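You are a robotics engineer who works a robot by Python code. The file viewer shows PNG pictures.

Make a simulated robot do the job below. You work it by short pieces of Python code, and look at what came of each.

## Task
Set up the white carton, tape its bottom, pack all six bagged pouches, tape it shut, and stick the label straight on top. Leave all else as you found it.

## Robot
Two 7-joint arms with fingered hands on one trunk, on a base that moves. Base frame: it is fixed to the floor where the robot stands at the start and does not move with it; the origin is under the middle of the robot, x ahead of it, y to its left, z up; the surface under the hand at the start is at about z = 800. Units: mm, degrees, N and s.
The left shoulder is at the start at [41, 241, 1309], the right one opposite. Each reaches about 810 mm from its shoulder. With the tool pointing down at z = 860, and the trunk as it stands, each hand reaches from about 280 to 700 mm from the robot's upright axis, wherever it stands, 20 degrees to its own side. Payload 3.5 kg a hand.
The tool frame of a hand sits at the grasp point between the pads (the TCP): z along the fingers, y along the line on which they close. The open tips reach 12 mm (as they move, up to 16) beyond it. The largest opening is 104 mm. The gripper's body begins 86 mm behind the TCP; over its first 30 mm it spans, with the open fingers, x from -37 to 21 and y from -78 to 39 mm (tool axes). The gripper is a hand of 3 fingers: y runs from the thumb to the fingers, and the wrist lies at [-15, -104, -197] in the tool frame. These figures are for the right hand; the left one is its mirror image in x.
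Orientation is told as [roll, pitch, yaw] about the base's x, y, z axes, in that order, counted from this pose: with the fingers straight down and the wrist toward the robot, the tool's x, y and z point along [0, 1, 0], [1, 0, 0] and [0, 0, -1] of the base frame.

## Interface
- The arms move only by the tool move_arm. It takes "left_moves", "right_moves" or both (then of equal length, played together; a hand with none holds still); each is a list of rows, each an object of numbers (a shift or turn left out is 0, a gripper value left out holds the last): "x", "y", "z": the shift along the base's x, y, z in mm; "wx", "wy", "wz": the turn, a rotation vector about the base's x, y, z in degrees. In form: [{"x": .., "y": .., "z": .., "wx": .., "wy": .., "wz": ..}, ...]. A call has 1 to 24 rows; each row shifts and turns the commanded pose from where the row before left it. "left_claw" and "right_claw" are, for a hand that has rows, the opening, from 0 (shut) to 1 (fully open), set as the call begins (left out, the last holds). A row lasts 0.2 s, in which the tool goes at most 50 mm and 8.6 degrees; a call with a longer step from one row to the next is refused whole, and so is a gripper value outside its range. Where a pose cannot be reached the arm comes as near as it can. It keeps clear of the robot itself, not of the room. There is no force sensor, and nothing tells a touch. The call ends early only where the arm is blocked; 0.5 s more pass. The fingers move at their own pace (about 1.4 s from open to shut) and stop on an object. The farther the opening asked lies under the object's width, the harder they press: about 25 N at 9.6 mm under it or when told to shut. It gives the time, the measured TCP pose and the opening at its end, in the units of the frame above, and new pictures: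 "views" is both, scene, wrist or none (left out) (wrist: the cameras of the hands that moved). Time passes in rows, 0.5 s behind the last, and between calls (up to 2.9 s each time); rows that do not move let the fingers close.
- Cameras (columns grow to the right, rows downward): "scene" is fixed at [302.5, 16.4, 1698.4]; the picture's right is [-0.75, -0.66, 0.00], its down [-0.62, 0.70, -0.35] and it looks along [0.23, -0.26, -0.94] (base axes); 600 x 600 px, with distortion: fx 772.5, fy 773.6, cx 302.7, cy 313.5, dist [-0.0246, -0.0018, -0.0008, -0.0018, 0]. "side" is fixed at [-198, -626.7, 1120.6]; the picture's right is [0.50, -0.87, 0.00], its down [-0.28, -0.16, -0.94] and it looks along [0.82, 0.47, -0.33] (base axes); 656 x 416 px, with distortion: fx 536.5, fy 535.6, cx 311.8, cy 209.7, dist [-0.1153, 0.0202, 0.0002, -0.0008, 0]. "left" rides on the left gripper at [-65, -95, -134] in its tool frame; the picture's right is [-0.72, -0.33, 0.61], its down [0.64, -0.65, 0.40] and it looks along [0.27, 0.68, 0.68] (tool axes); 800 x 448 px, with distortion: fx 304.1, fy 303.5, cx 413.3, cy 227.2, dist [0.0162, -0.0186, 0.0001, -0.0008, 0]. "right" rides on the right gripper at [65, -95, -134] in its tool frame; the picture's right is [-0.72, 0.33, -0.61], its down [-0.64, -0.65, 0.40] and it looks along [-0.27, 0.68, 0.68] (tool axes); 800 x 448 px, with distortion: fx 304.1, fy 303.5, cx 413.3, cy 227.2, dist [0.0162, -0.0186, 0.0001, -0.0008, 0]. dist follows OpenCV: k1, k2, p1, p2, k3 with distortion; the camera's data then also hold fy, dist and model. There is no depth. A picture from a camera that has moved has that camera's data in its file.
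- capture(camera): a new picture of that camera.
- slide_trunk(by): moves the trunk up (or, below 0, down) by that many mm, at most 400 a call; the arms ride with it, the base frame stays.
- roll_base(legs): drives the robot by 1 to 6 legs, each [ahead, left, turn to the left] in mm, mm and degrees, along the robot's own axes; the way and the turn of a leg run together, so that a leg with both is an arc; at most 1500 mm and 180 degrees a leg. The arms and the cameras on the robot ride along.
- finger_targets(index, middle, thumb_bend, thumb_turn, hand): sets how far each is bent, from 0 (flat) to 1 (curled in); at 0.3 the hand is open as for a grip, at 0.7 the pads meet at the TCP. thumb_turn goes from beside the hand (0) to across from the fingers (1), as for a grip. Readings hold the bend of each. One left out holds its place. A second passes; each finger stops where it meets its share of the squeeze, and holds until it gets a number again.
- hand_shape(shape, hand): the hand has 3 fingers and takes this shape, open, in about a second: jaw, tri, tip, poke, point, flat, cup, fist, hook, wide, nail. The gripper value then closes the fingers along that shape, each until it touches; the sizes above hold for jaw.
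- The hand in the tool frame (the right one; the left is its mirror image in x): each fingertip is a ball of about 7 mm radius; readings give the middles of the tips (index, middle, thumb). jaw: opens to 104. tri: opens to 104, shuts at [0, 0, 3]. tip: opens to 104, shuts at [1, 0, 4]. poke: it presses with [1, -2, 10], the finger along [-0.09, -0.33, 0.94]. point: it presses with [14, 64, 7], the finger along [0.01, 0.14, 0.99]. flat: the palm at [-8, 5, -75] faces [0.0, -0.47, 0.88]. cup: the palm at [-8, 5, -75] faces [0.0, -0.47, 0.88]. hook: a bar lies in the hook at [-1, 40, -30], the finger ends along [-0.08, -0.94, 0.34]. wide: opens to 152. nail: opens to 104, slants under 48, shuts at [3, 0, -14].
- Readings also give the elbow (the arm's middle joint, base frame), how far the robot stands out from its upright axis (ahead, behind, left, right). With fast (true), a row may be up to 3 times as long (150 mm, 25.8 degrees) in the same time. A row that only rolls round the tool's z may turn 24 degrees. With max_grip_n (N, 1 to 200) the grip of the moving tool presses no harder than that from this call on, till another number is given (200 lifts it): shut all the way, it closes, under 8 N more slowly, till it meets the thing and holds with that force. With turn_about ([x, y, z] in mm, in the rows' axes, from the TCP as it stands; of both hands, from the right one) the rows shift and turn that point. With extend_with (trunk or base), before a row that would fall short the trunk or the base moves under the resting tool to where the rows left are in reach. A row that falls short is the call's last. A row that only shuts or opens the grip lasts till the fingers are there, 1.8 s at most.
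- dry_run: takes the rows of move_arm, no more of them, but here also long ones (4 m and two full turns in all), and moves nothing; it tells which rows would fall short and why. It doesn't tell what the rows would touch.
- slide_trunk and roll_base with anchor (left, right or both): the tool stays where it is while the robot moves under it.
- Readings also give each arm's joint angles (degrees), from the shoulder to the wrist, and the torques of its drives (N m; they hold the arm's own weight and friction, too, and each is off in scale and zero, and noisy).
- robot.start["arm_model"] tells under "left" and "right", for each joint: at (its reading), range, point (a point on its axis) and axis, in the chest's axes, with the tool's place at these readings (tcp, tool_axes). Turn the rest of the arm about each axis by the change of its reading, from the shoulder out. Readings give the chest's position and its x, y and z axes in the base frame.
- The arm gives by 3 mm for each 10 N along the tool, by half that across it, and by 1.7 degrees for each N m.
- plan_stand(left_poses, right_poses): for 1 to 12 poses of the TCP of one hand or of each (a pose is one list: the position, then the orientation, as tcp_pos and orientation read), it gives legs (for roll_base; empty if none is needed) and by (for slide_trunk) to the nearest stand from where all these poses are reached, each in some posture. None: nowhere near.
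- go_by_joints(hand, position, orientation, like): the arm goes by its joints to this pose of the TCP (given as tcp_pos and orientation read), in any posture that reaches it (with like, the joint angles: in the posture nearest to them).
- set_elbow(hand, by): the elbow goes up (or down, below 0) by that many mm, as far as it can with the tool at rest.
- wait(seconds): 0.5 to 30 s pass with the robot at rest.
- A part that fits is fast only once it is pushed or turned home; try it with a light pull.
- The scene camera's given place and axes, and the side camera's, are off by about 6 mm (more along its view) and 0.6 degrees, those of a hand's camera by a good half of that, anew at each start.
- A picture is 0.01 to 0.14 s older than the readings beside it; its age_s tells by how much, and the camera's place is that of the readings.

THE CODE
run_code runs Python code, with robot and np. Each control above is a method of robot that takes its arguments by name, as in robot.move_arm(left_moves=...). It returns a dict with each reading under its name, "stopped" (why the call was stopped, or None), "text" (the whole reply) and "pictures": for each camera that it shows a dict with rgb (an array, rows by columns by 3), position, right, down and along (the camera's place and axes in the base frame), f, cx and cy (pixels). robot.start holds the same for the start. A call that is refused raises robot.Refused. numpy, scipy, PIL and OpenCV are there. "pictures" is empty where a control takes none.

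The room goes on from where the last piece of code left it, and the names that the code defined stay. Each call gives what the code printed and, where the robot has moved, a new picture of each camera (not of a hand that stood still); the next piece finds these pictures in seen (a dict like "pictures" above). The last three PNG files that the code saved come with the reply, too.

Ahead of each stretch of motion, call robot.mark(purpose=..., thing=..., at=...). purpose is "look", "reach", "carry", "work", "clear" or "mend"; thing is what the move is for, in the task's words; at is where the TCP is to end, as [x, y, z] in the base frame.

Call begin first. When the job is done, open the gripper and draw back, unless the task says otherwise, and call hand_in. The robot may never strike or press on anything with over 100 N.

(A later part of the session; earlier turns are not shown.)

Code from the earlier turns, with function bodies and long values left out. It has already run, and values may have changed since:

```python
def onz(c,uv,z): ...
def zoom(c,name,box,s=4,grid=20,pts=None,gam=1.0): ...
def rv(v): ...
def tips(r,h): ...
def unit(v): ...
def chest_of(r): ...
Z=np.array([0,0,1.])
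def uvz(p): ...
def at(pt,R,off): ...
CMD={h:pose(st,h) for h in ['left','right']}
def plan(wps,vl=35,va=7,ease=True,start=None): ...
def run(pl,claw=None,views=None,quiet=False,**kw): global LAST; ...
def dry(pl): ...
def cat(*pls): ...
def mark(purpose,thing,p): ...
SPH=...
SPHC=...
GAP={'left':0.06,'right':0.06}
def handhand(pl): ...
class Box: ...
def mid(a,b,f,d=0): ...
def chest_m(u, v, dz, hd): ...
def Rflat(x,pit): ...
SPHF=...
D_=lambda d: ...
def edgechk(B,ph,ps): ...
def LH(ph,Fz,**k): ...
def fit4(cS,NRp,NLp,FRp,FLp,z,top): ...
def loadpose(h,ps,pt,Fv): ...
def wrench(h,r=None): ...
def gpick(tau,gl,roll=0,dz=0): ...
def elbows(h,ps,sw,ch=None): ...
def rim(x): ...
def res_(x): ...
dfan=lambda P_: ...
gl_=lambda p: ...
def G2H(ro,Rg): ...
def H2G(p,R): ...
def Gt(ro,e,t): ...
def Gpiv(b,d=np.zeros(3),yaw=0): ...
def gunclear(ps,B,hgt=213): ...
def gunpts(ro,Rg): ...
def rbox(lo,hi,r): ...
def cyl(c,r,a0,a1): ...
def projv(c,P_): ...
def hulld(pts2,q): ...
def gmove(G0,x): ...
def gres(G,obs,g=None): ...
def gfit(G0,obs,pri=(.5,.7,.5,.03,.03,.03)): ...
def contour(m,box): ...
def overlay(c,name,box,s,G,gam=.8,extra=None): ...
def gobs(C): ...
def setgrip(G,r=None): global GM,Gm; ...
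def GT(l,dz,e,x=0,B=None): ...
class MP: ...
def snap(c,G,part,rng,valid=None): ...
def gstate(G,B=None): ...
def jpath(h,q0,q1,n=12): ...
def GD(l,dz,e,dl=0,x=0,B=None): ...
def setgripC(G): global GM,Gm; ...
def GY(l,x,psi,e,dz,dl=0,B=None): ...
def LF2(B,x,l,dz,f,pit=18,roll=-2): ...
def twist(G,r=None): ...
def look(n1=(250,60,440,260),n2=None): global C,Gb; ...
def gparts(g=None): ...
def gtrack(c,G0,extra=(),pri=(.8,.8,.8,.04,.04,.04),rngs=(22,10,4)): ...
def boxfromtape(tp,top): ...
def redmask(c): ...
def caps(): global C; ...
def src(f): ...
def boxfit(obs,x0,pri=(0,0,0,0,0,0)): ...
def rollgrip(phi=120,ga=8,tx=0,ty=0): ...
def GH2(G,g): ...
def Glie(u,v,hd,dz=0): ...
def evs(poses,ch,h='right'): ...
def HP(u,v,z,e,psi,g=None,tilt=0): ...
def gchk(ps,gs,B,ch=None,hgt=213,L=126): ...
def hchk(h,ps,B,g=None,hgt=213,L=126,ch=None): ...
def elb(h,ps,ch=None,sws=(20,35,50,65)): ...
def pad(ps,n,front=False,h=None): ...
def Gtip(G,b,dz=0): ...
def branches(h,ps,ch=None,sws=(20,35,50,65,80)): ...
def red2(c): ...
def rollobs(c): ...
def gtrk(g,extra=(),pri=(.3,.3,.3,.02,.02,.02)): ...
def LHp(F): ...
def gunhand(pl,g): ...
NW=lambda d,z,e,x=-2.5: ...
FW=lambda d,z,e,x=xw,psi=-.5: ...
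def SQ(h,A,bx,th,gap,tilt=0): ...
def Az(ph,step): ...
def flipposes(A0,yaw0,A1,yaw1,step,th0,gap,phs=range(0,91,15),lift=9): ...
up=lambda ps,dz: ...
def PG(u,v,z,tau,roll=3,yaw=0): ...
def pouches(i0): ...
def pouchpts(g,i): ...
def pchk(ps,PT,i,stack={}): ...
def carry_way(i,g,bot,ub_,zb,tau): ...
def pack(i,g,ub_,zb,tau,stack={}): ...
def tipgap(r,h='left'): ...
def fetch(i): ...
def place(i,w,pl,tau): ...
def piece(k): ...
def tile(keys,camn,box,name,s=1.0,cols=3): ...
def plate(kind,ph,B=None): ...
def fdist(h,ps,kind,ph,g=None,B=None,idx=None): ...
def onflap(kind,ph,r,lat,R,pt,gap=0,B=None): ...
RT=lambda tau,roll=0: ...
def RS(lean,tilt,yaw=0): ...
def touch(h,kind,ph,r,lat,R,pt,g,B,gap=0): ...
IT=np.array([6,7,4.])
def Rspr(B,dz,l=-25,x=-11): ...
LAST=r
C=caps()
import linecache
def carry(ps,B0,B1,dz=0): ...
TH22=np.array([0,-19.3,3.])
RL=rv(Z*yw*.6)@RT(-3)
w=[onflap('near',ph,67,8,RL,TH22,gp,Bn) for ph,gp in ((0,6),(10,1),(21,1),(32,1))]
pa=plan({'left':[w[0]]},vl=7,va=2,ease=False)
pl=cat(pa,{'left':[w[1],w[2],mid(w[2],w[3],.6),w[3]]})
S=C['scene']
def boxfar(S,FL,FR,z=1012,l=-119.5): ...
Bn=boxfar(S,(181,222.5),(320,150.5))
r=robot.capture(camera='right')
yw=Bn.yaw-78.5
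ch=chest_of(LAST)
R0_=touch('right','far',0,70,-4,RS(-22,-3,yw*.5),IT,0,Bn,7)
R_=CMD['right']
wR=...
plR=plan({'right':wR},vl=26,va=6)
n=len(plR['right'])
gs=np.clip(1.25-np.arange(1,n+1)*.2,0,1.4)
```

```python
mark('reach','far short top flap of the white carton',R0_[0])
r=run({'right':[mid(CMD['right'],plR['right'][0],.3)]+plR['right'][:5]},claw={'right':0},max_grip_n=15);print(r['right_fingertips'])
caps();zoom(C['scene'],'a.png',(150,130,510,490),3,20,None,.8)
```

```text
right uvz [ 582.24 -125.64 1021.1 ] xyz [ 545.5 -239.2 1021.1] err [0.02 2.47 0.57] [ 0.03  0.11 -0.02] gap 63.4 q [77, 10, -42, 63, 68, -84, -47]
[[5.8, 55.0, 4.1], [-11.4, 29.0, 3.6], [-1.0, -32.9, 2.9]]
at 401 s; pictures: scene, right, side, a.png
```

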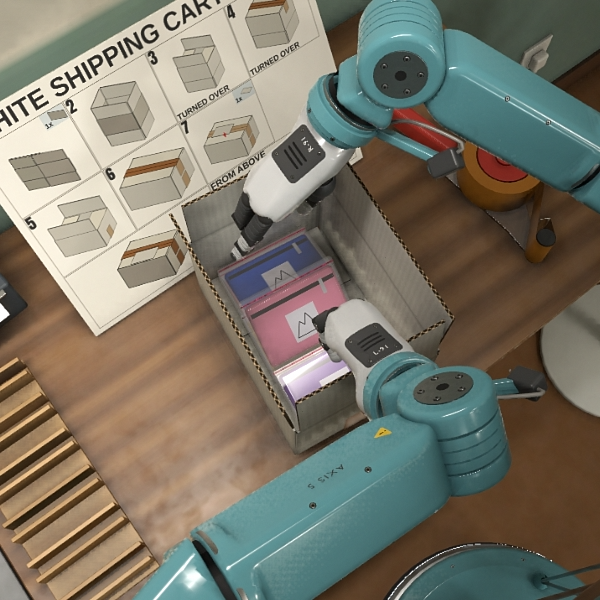

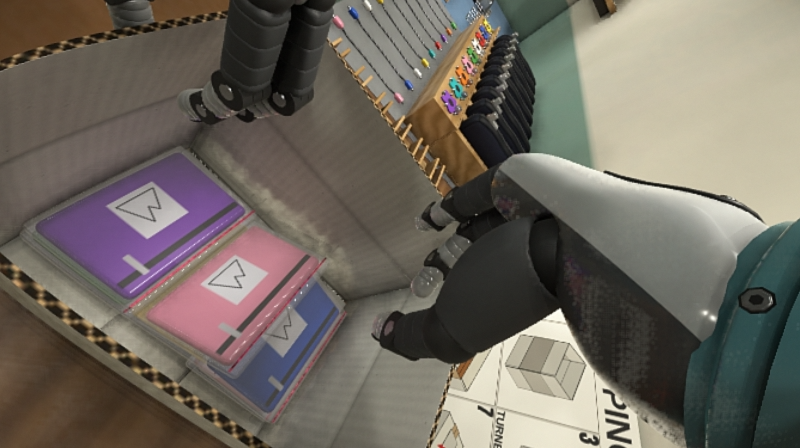

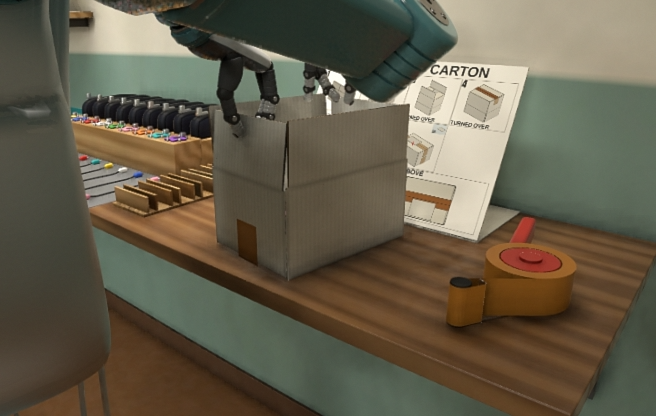

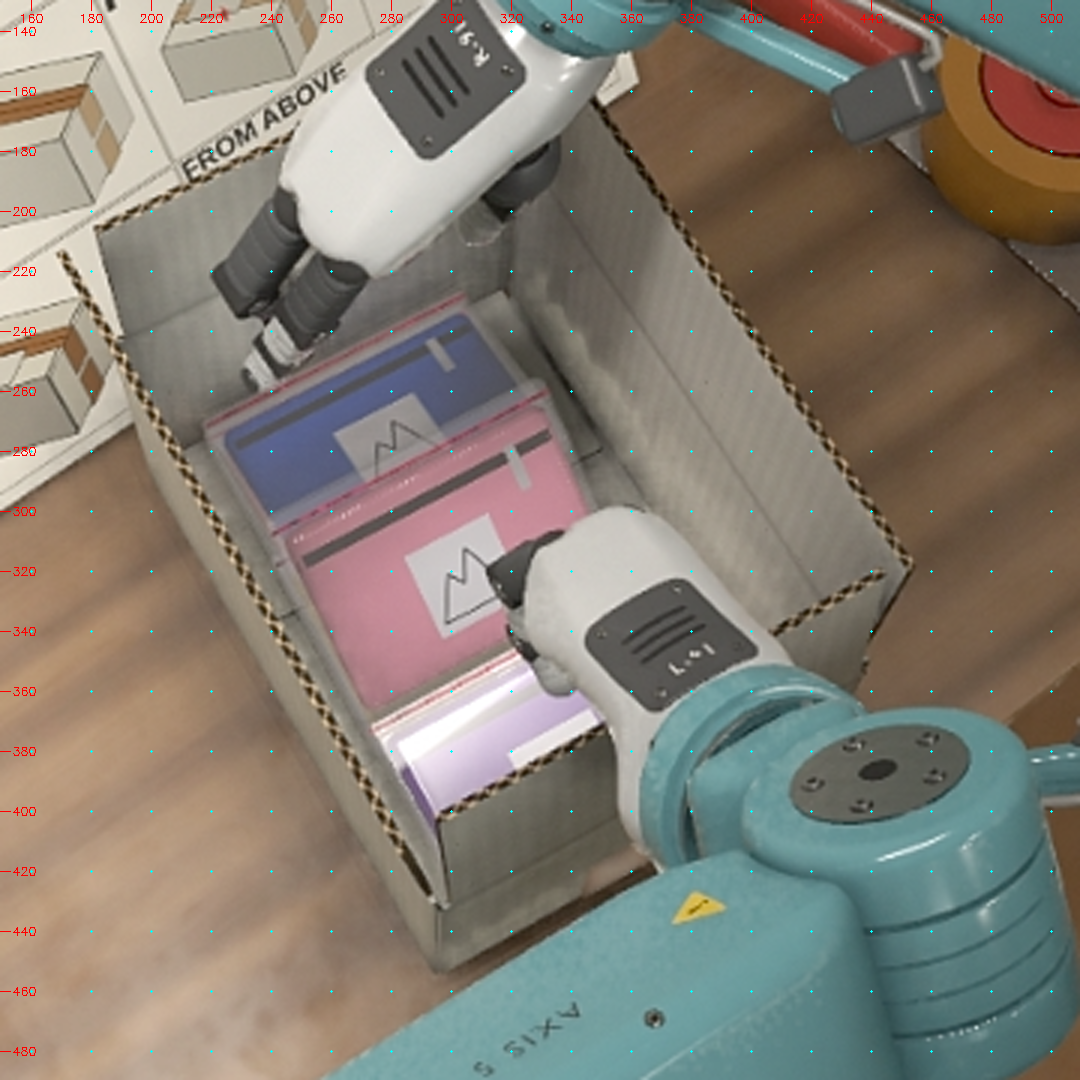

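```python
S=C['scene']
FL=onz(S,(181.5,207),1012);NL=onz(S,(297.5,433),928);NLb=onz(S,(296,454),801);NR=onz(C['side'],(289,278),801);FR=onz(C['side'],(403.5,237),801)
nl,nr=onz(S,(296.5,403),1011),onz(S,(444,320.5),1011)
xx=unit(nl-nr);yy=np.cross(Z,xx);cc=uvz(FL-xx*81.3+yy*119.5);Bn=Box(cc[0],cc[1],np.degrees(np.arctan2(xx[1],xx[0])),932);print(cc,Bn.yaw)
print(Bn.loc(np.array([FL,NL,NLb,NR,FR,nl,nr])).round(1))
print('left flap',Bn.loc(onz(S,(288.5,419),1015)).round(1),Bn.loc(onz(S,(170,214),1015)).round(1),'right',Bn.loc(onz(S,(453,317.5),1015)).round(1),Bn.loc(onz(S,(349,165),1015)).round(1))
print(Bn.loc(tips(LAST,'left')).round(1))
yw=Bn.yaw-78.5;ch=chest_of(LAST)
for lean in (-22,-28,-34):
    R0_=touch('right','far',0,70,-2,RS(lean,-3,yw*.5),IT,0,Bn,7);print(lean,uvz(R0_[0]),evs([R0_,up(R0_,26)],ch),fdist('right',R0_,'far',0,0,Bn))
```

```text
[ 528.86 -121.58 1012.  ] 71.47187434764993
[[  81.3 -119.5   80. ]
 [  84.7  122.2   -4. ]
 [  85.1  120.4 -131. ]
 [ -87.8  116.6 -131. ]
 [ -97.8 -113.3 -131. ]
 [  80.5  112.3   79. ]
 [ -81.9  112.3   79. ]]
left flap [ 94.6 122.4  83. ] [  95.2 -116.5   83. ] right [-89.6 114.9  83. ] [-89.2 -76.7  83. ]
[[  2.4  85.5  58. ]
 [ 19.6  85.8  58.3]
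 [  6.5 123.3  57.9]]
-22 [ 679.01 -148.68 1003.79] (4, [5, 4]) (7, 5)
-28 [ 684.29 -149.38 1004.17] (16, [16, 16]) (7, 5)
-34 [ 688.53 -149.94 1004.47] (27, [27, 27]) (7, 5)
at 401 s; pictures: none, as the robot has not moved
```

```python
def Bmix(A,B,f):
    a,b=uvz(A.P(0,0,0)),uvz(B.P(0,0,0));c=a+(b-a)*f;return Box(c[0],c[1],A.yaw+(B.yaw-A.yaw)*f,932)
Bt=Box(488,-126,78.5,932)
R0_=touch('right','far',0,70,-2,RS(-28,-3,yw*.5),IT,0,Bn,7)
pa=plan({'right':[(Bn.P(-6,-100,106),mid(CMD['right'],R0_,.55)[1]),(R0_[0]+Z*27+Bn.y*5,R0_[1]),R0_]},vl=24,va=6,ease=False);n=len(pa['right']);pa['left']=[CMD['left']]*n
print([fdist('right',p,'far',0,0,Bn)[0] for p in pa['right']])
TH22=np.array([0,-20.,3.]);wR=[];wL=[]
for f,pf,pn,lean in ((0,1,6,-28),(.3,8,8,-25),(.62,15,11,-21),(.9,23,16,-17),(1.04,32,24,-14)):
    Bq=Bmix(Bn,Bt,f);y_=Bq.yaw-78.5
    wR.append(touch('right','far',pf,70-pf*.15,-2,RS(lean,-4,y_),IT,0,Bq));wL.append(onflap('near',pn,62,6.5,rv(Z*(y_+3))@RT(-3),TH22,0,Bq))
pb=plan({'right':wR,'left':wL},vl=13,va=3,ease=False,start={'right':R0_,'left':CMD['left']});pl=cat(pa,pb);print(n,len(pb['left']),[uvz(p[0]).round().tolist() for p in wR],[uvz(p[0]).round().tolist() for p in wL])
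GAP.update(left=.22,right=0);handhand(pl);print(evs(pl['right'],ch),evs(pl['left'],ch,'left'));d=dry(pl)
```

```text
[31, 20, 12, 14, 19, 7]
6 8 [[668.0, -147.0, 1004.0], [646.0, -143.0, 1004.0], [623.0, -139.0, 1003.0], [602.0, -136.0, 999.0], [585.0, -134.0, 993.0]] [[427.0, -101.0, 994.0], [416.0, -107.0, 994.0], [406.0, -112.0, 994.0], [399.0, -117.0, 994.0], [402.0, -119.0, 992.0]]
hand-hand [102, 109, 116, 125, 126, 120, 105, 98, 96, 96, 95, 93, 91, 85]
(16, [40, 37, 30, 21, 18, 16, 27, 33, 37, 40, 42, 43, 43, 44]) (20, [28, 28, 28, 28, 28, 28, 28, 28, 27, 25, 23, 22, 21, 20])
every row is in reach
left fingertips at the last pose, as now bent (base frame): [[388.0, -205.0, 989.0], [390.0, -188.0, 989.0], [352.0, -194.0, 988.0]]
right fingertips at the last pose, as now bent (base frame): [[554.0, -194.0, 985.0], [559.0, -248.0, 993.0], [546.0, -256.0, 992.0]]
at 403 s; pictures: scene, right, side
```

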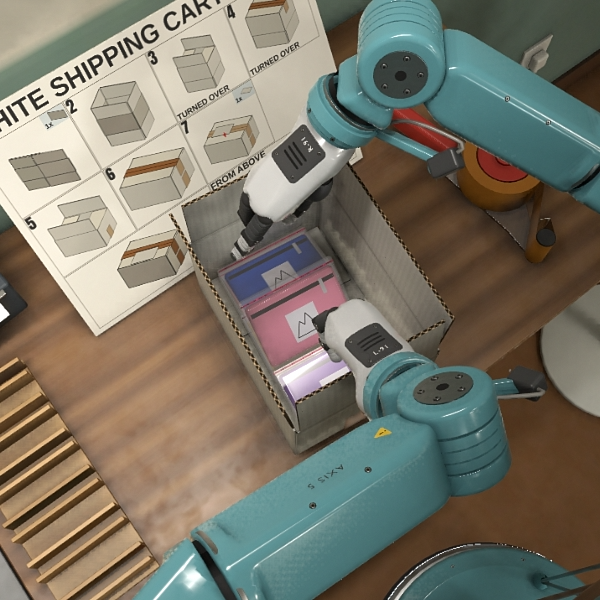

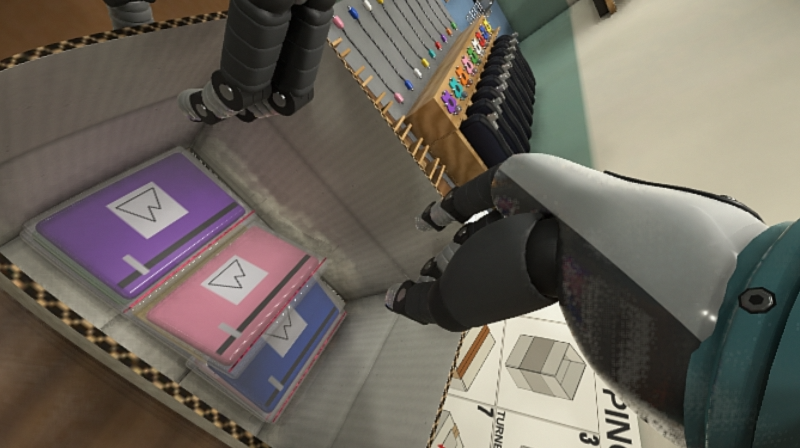

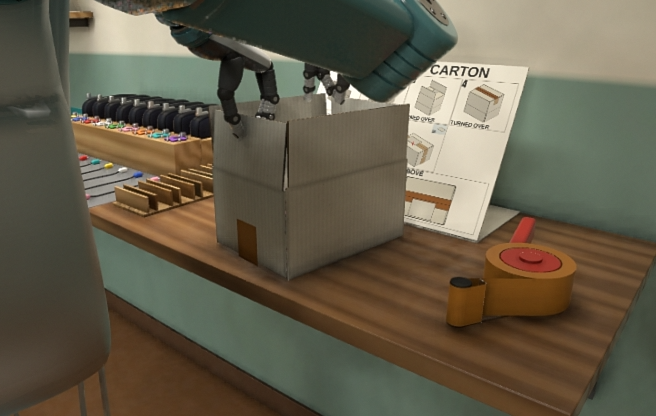

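```python
r=run({'right':pa['right']},claw={'right':.03},max_grip_n=200);print(r['right_fingertips'],r['right_bend'],r['right_shape'],Bn.loc(tips(r,'right')).round(1))
```

```text
right uvz [ 685.47 -149.03 1003.8 ] xyz [ 642.  -282.7 1003.8] err [ 1.23  0.1  -0.37] [-0.14  0.07  0.02] gap 3.8 q [81, 6, -43, 44, 61, -66, -67]
[[6.1, 9.1, 3.7], [-10.8, 10.1, 4.0], [0.4, -10.1, 3.0]] [0.68, 0.68, 0.68, 1.0] wide [[   0.6 -154.8   65.2]
 [   2.5 -169.8   72.8]
 [ -18.3 -160.2   69.5]]
at 407 s; pictures: scene, right, side
```

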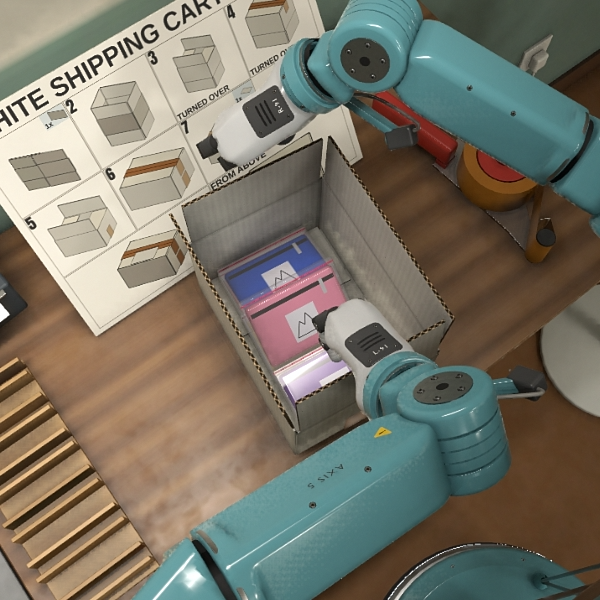

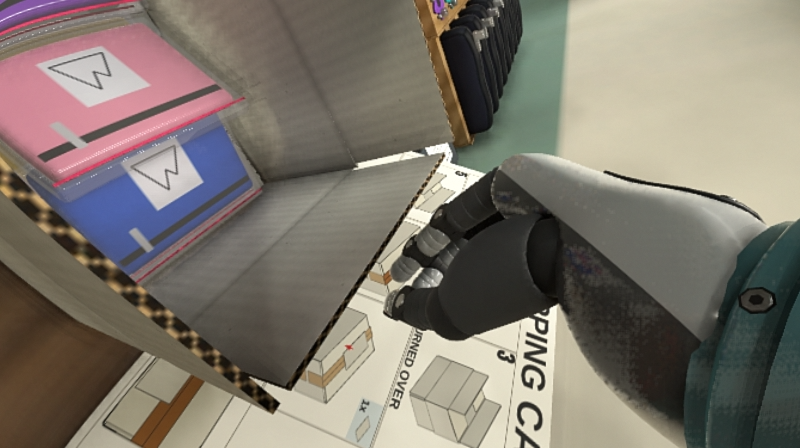

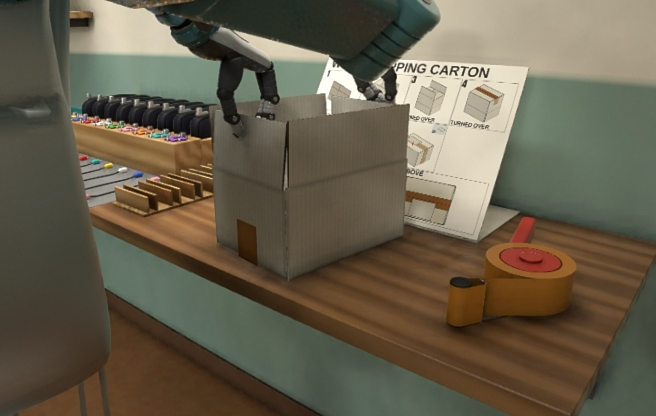

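```python
mark('work','short top flaps of the white carton',wR[-1][0]);r=run(pb);print(wrench('left'),wrench('right'))
caps();zoom(C['scene'],'a.png',(170,140,530,500),3,20,None,.8)
```

```text
right uvz [ 585.54 -133.34  995.7 ] xyz [ 547.2 -247.4  995.7] err [0.52 0.97 2.34] [-0.25 -0.12 -0.1 ] gap 3.8 q [75, 12, -45, 67, 66, -81, -50]
left uvz [ 401.86 -117.34  992.7 ] xyz [ 370.4 -195.1  992.7] err [0.09 1.73 0.86] [ 0.03  0.2  -0.28] gap 21.8 q [106, 10, -101, 117, 55, -89, 108]
(array([ 0.8, 11.5,  2.8]), array([ 0.02,  0.12, -0.17])) (array([5.1, 5.6, 8.3]), array([-0.15, -0.07, -0.06]))
at 409 s; pictures: scene, right, left, side, a.png
```

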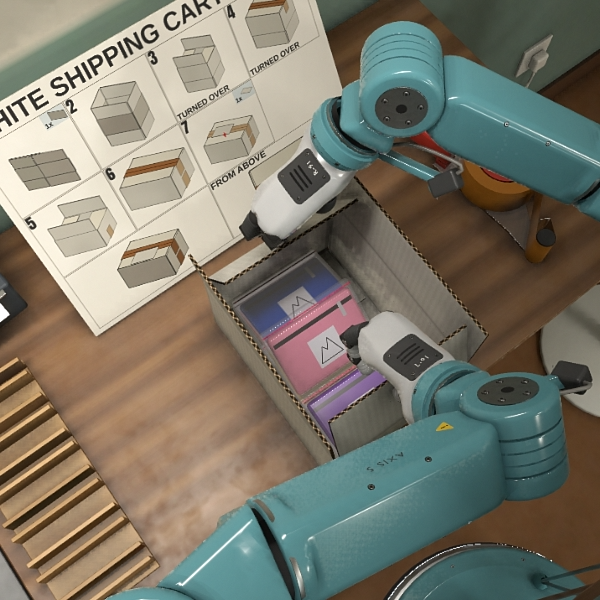

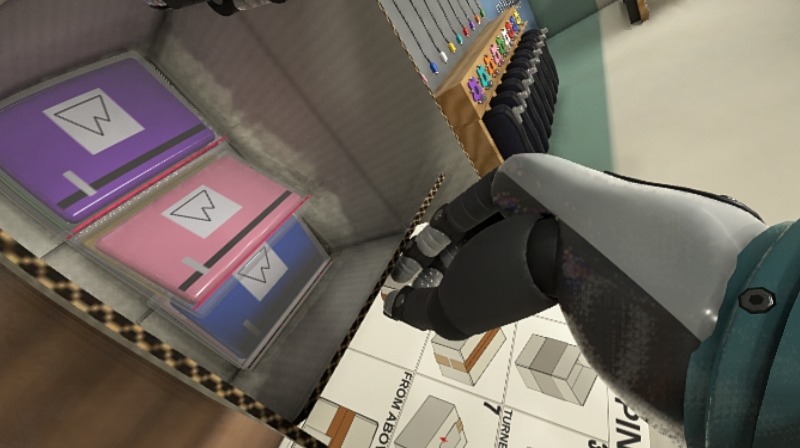

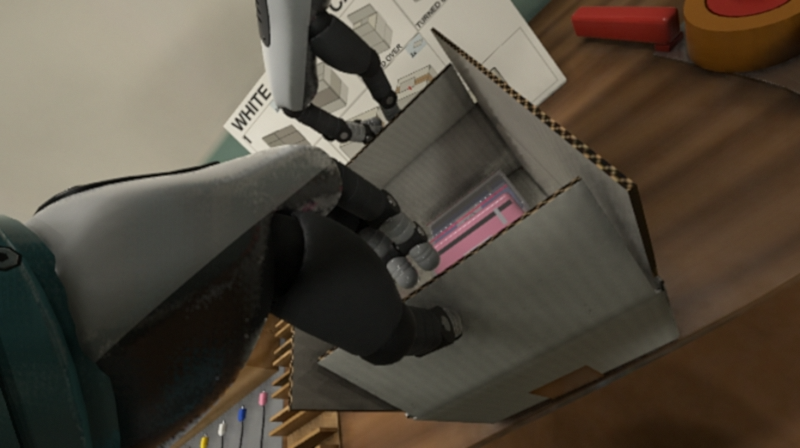

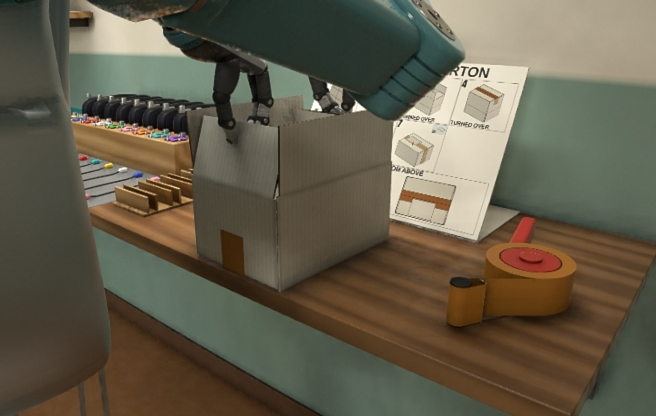

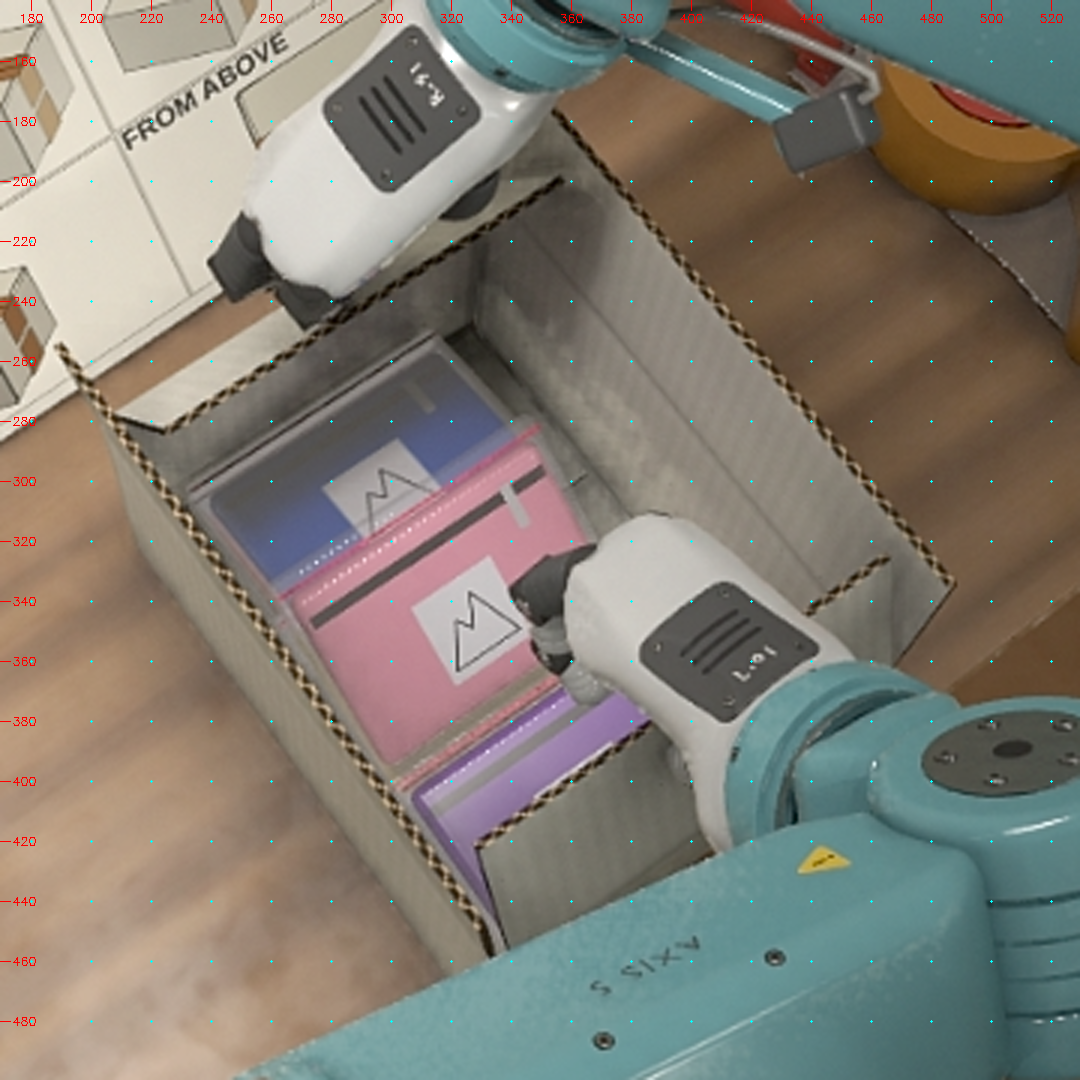

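```python
S=C['scene']
def boxlong(S,Lf,Ln,Rn,xl=95,xr=-89.5):
    a_,b_,c_=[onz(S,q,1015) for q in (Lf,Ln,Rn)];yy=unit(b_-a_);xx=np.cross(yy,Z);return a_,b_,c_,xx,yy
a_,b_,c_,xx,yy=boxlong(S,(189,254),(331,449),(487,334.5))
cc=uvz(c_+xx*89.5-yy*115);Bn=Box(cc[0],cc[1],np.degrees(np.arctan2(xx[1],xx[0])),932);print(cc,Bn.yaw)
print(Bn.loc(np.array([a_,b_,c_])).round(1))
print('far',Bn.loc(onz(S,(224.5,283.5),1000)).round(1),Bn.loc(onz(S,(357,199),1000)).round(1),'near',Bn.loc(onz(S,(328.5,422.5),1005)).round(1),Bn.loc(onz(S,(466,325.5),1005)).round(1),'FL',Bn.loc(onz(S,(206,280),930)).round(1),Bn.loc(onz(S,(214.5,318),801)).round(1))
print([Bn.loc(onz(C['side'],q,801)).round(1) for q in ((281,289),(389,239.5),(197,255))],Bn.loc(onz(C['left'],(679,333),801)).round(1))
print(Bn.loc(tips(LAST,'left')).round(1),Bn.loc(tips(LAST,'right')).round(1))
```

```text
[ 488.56 -124.26 1015.  ] 77.21972649609597
[[  94.8 -117.9   83. ]
 [  94.8  116.4   83. ]
 [ -89.5  115.    83. ]]
far [ 81.4 -77.8  68. ] [-81.8 -77.4  68. ] near [80.8 94.2 73. ] [-83.   94.9  73. ] FL [  84.1 -120.6   -2. ] [  84.9 -125.3 -131. ]
[array([ -87. ,  114.3, -131. ]), array([ -93.7, -118.9, -131. ]), array([  84.1,  121.7, -131. ])] [ -89.4  117.8 -131. ]
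[[  0.3  68.9  57.5]
 [ 17.4  69.5  57.7]
 [  4.3 107.4  55.1]] [[   1.8  -92.1   58. ]
 [   3.2 -108.5   61.8]
 [ -17.2  -97.6   61.4]]
at 409 s; pictures: none, as the robot has not moved
```

```python
B=Box(488.8,-124.3,77.5,932);y_=-1
wR=[];wL=[]
for pf,pn,rr,lean,tilt,tau in ((48,40,64,-9,-6,-2),(68,64,62,-4,-7,0),(90,90,61,0,-8,3),(108,108,61,2,-9,5),(124,124,61,4,-10,6)):
    wR.append(touch('right','far',pf,rr,-2,RS(lean,tilt,y_),IT,0,B));wL.append(onflap('near',pn,rr,6.5,rv(Z*1.5)@RT(tau),TH22,0,B))
    print(pf,B.loc(wR[-1][0]).round(),B.loc(wL[-1][0]).round(),[fdist('right',wR[-1],k,a,0,B) for k,a in (('far',pf),('left',-5),('right',-2))],[fdist('left',wL[-1],k,a,.22,B) for k,a in (('near',pn),('far',pf),('left',-5),('right',-2))],fdist('left',wL[-1],'near',pn,.22,B,idx=range(12,19)))
pb=plan({'right':wR,'left':wL},vl=14,va=3,ease=False);print(len(pb['left']));GAP.update(left=.22,right=0);handhand(pb);print(evs(pb['right'],ch),evs(pb['left'],ch,'left'));d=dry(pb);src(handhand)
```

```text
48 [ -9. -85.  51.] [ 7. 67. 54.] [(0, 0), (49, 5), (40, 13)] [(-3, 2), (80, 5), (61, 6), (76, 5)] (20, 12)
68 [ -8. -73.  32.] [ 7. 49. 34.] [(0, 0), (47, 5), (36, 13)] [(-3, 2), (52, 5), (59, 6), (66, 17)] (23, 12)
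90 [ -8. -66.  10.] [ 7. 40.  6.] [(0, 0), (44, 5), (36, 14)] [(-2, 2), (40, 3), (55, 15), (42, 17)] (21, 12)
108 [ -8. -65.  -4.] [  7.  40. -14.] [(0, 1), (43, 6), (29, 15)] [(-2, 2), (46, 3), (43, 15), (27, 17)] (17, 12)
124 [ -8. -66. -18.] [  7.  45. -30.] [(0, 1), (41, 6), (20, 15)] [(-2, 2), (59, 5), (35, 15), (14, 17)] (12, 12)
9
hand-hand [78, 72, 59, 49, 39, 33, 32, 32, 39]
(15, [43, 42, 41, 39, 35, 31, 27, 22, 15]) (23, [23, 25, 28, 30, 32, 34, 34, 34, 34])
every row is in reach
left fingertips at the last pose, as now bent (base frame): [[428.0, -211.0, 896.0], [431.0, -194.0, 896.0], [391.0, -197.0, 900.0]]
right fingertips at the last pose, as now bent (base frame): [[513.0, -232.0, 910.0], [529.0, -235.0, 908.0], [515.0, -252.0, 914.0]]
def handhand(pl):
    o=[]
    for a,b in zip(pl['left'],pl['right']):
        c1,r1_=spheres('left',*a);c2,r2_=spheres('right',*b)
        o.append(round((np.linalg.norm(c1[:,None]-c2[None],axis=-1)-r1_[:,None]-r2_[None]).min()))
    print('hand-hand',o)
at 409 s; pictures: scene, side
```

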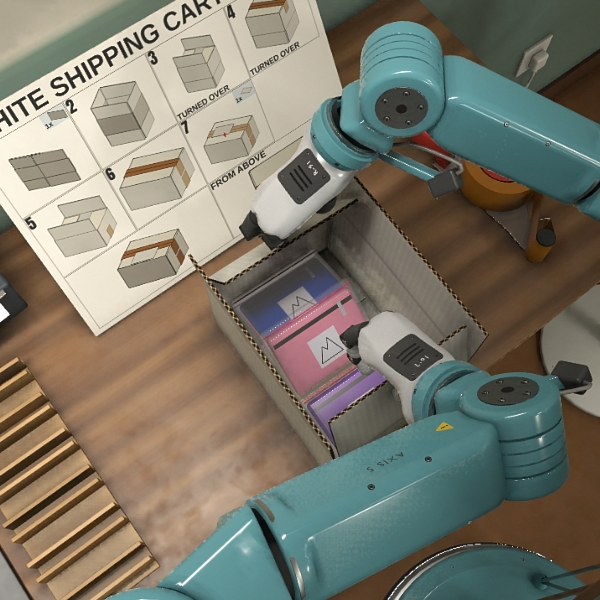

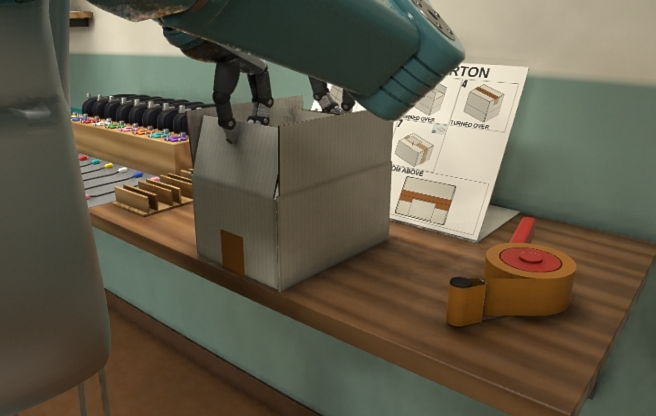

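```python
mark('work','short top flaps of the white carton',wR[-1][0]);r=run(pb);print(wrench('left'),wrench('right'))
caps();zoom(C['scene'],'a.png',(170,140,530,500),3,20,None,.8)
```

```text
right uvz [ 553.69 -132.78  915.8 ] xyz [ 516.1 -240.5  915.8] err [-0.64  1.02  1.52] [-0.17 -0.23  0.04] gap 3.4 q [75, 3, -48, 45, 69, -86, -53]
left uvz [ 446.02 -116.72  904.3 ] xyz [ 413.8 -203.3  904.3] err [ 2.14 -1.04  2.56] [ 0.01 -0.51 -0.01] gap 21.8 q [96, 10, -105, 100, 53, -76, 96]
(array([13.4, -6.7,  7.9]), array([ 0.01, -0.3 , -0.01])) (array([-4.8,  5.9,  4.9]), array([-0.1 , -0.13,  0.02]))
at 412 s; pictures: scene, right, left, side, a.png
```

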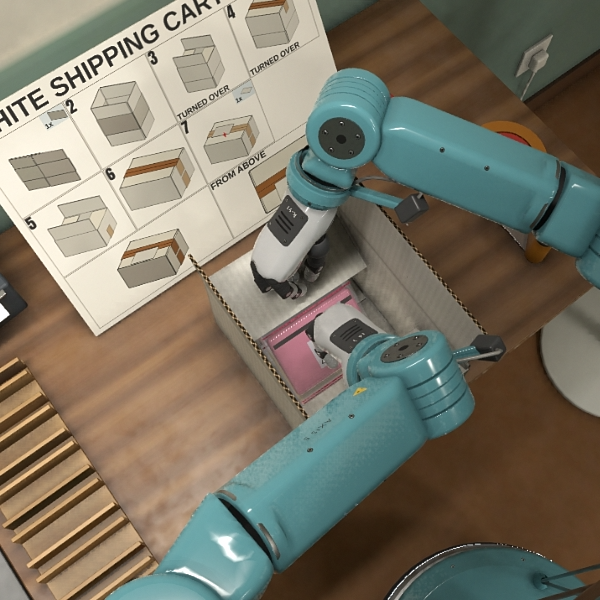

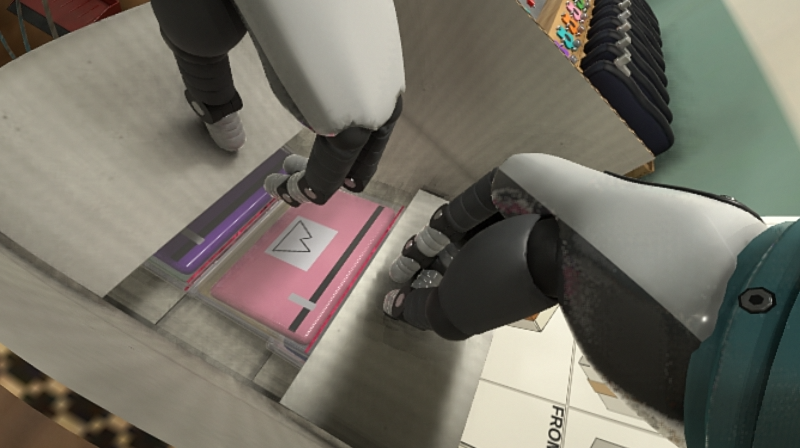

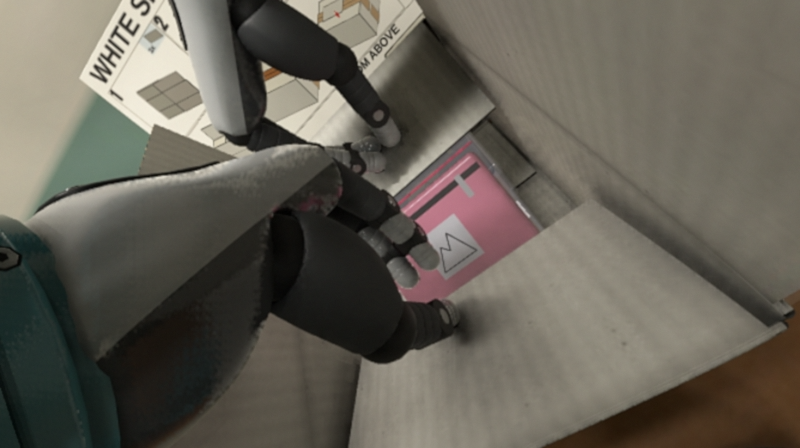

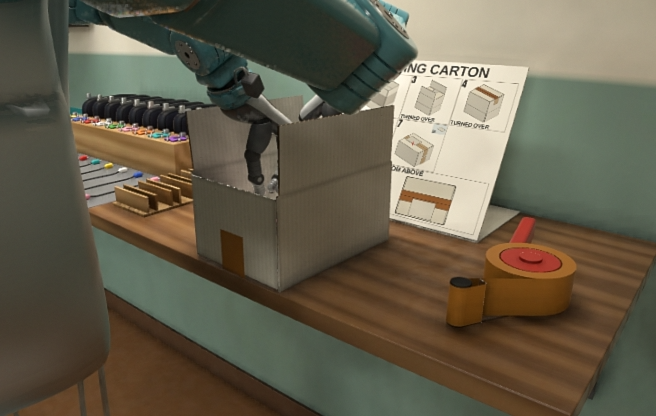

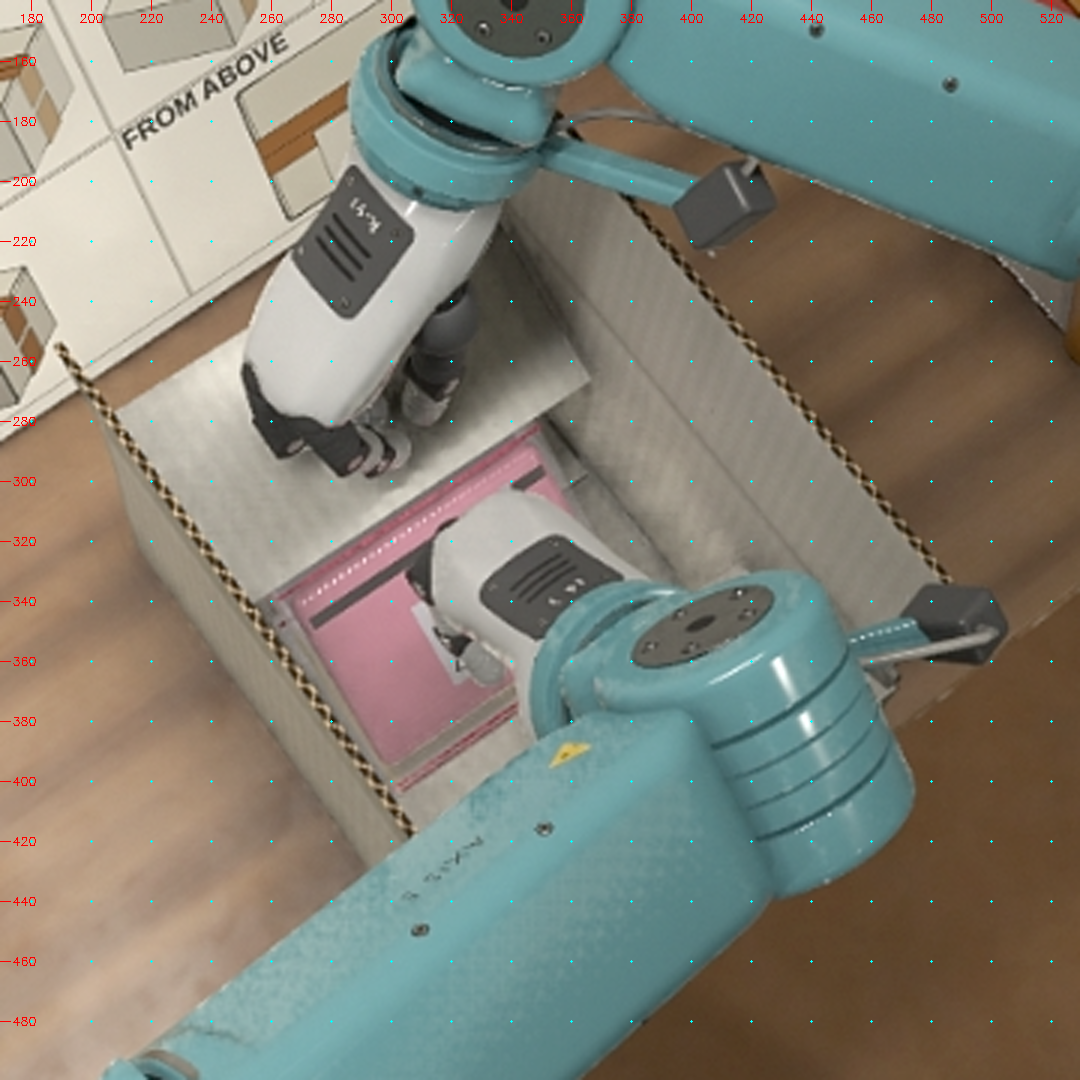

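```python
ks=sorted([k for k in linecache.cache if k.startswith('code')],key=lambda k:int(k[4:]))
hit=[k for k in ks if ('Lfold(' in piece(k) or 'Rpr(' in piece(k) or 'LF2(' in piece(k)) and int(k[4:])<260]
print(hit);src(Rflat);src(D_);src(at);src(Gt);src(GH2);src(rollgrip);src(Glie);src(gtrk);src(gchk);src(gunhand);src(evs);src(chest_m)
print(np.array([list(s[0])+[s[1]] for s in SPHF]).round())
print(np.array([list(s[0])+list(c[0])+[s[1]] for s,c in zip(SPH,SPHC)]).round())
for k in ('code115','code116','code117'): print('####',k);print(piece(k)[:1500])
```

```text
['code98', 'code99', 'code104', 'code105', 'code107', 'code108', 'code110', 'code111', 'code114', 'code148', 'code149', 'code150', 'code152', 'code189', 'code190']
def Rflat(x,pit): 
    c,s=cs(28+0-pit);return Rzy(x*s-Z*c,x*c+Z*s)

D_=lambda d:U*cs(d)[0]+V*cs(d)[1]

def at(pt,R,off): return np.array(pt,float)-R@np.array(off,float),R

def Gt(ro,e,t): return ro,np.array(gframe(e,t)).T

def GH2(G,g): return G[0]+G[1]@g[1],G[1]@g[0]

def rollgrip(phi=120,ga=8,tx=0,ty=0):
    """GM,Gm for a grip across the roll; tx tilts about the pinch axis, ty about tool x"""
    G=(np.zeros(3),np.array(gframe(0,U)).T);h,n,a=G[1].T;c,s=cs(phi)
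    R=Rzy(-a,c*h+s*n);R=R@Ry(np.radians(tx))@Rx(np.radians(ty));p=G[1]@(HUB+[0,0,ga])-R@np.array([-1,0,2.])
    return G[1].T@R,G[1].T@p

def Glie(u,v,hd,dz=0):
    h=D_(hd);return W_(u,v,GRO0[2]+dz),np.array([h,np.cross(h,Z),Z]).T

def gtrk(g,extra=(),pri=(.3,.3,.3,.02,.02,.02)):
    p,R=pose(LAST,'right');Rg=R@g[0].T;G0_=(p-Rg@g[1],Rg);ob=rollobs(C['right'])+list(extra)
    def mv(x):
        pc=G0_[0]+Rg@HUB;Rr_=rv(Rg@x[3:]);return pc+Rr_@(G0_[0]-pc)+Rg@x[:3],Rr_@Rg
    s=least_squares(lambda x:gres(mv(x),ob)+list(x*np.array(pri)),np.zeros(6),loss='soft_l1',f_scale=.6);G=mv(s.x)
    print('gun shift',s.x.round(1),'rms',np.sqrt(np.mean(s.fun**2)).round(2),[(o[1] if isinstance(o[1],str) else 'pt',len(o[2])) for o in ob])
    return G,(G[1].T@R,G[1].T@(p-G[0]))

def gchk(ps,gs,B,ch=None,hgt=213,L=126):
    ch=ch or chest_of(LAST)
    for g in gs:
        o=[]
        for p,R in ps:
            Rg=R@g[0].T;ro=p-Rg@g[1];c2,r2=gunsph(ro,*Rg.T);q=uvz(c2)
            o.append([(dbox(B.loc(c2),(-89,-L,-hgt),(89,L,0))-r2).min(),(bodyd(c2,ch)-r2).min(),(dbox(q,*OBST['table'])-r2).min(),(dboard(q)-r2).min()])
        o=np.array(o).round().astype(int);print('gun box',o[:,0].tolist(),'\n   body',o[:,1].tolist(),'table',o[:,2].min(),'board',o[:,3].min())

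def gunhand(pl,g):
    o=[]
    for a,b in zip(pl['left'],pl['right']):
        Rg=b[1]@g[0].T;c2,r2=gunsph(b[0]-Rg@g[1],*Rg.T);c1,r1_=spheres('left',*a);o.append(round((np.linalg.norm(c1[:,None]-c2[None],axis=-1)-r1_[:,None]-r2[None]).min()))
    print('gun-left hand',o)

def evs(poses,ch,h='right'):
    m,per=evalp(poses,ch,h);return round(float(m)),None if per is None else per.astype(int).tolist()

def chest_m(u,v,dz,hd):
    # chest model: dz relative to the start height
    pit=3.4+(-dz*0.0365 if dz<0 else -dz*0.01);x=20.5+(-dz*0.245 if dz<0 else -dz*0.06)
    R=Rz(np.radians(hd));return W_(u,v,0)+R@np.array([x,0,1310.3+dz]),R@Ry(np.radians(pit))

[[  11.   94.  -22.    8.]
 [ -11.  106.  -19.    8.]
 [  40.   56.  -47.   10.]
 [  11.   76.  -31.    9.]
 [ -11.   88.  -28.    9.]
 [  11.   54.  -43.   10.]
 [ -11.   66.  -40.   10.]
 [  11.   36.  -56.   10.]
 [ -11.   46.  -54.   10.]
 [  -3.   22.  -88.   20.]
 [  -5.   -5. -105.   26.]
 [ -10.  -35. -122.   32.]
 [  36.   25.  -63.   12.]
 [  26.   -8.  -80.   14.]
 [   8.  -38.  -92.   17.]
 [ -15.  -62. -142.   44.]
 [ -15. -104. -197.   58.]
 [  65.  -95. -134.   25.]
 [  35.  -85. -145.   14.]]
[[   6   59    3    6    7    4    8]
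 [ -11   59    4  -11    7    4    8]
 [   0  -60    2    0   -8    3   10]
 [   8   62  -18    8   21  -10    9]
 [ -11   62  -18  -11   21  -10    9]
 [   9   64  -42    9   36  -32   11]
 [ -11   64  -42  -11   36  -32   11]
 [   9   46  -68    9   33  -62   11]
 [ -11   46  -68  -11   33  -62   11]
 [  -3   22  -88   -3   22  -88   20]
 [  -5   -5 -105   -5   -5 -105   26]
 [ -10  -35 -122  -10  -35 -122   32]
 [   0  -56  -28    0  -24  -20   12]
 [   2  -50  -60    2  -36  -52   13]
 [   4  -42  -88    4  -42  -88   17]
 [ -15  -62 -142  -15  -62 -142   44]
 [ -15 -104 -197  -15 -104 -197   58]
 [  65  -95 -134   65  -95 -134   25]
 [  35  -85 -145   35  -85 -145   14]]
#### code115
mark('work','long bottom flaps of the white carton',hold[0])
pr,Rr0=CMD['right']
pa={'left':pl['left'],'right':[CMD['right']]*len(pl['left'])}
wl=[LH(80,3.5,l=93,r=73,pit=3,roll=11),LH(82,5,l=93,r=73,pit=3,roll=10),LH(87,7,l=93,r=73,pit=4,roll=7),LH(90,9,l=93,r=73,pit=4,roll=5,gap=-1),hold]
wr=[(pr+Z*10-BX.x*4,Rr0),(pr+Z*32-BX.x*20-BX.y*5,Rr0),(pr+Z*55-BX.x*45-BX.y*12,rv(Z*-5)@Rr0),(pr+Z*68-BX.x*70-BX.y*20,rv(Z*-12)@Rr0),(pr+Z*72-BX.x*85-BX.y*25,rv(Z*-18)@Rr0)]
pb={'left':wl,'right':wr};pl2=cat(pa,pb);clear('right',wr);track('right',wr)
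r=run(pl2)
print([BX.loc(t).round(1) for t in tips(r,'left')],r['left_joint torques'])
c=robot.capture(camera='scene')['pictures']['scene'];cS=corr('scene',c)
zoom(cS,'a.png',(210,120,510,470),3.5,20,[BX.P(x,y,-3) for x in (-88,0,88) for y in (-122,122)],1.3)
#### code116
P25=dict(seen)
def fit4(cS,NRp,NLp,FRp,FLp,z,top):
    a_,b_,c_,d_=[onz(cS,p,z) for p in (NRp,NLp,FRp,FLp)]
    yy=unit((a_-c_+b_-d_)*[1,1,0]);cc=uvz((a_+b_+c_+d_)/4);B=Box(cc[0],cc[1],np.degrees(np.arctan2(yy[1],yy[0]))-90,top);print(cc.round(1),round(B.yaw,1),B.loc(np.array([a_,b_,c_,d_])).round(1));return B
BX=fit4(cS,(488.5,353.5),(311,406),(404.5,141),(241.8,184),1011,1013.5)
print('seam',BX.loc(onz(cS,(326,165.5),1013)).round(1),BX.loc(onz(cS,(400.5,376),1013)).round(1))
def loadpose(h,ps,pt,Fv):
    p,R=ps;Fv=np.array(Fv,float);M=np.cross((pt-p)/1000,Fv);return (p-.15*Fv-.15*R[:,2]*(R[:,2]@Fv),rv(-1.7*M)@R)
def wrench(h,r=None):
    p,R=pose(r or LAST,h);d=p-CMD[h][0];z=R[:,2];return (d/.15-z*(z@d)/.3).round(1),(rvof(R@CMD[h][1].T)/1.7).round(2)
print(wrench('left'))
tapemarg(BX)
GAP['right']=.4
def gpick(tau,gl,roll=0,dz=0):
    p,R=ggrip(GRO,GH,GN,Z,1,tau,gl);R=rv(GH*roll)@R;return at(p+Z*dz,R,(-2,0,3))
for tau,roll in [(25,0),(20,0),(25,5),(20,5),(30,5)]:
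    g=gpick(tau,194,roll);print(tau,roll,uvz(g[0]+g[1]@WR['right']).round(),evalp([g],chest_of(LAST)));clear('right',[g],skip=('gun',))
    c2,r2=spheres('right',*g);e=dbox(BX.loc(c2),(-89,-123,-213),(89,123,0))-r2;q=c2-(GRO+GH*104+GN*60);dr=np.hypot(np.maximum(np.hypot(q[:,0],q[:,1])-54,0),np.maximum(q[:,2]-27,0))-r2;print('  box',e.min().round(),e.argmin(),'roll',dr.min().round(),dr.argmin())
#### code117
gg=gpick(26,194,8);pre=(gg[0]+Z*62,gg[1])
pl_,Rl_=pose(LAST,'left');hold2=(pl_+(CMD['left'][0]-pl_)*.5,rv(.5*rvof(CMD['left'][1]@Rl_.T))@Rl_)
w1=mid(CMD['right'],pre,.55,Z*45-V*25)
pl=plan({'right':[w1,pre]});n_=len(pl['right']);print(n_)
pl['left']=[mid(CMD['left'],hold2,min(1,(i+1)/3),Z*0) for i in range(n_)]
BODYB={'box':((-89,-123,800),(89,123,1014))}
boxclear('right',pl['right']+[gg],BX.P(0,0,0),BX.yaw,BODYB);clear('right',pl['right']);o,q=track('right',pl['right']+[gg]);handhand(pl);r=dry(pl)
at 412 s; pictures: none, as the robot has not moved
```

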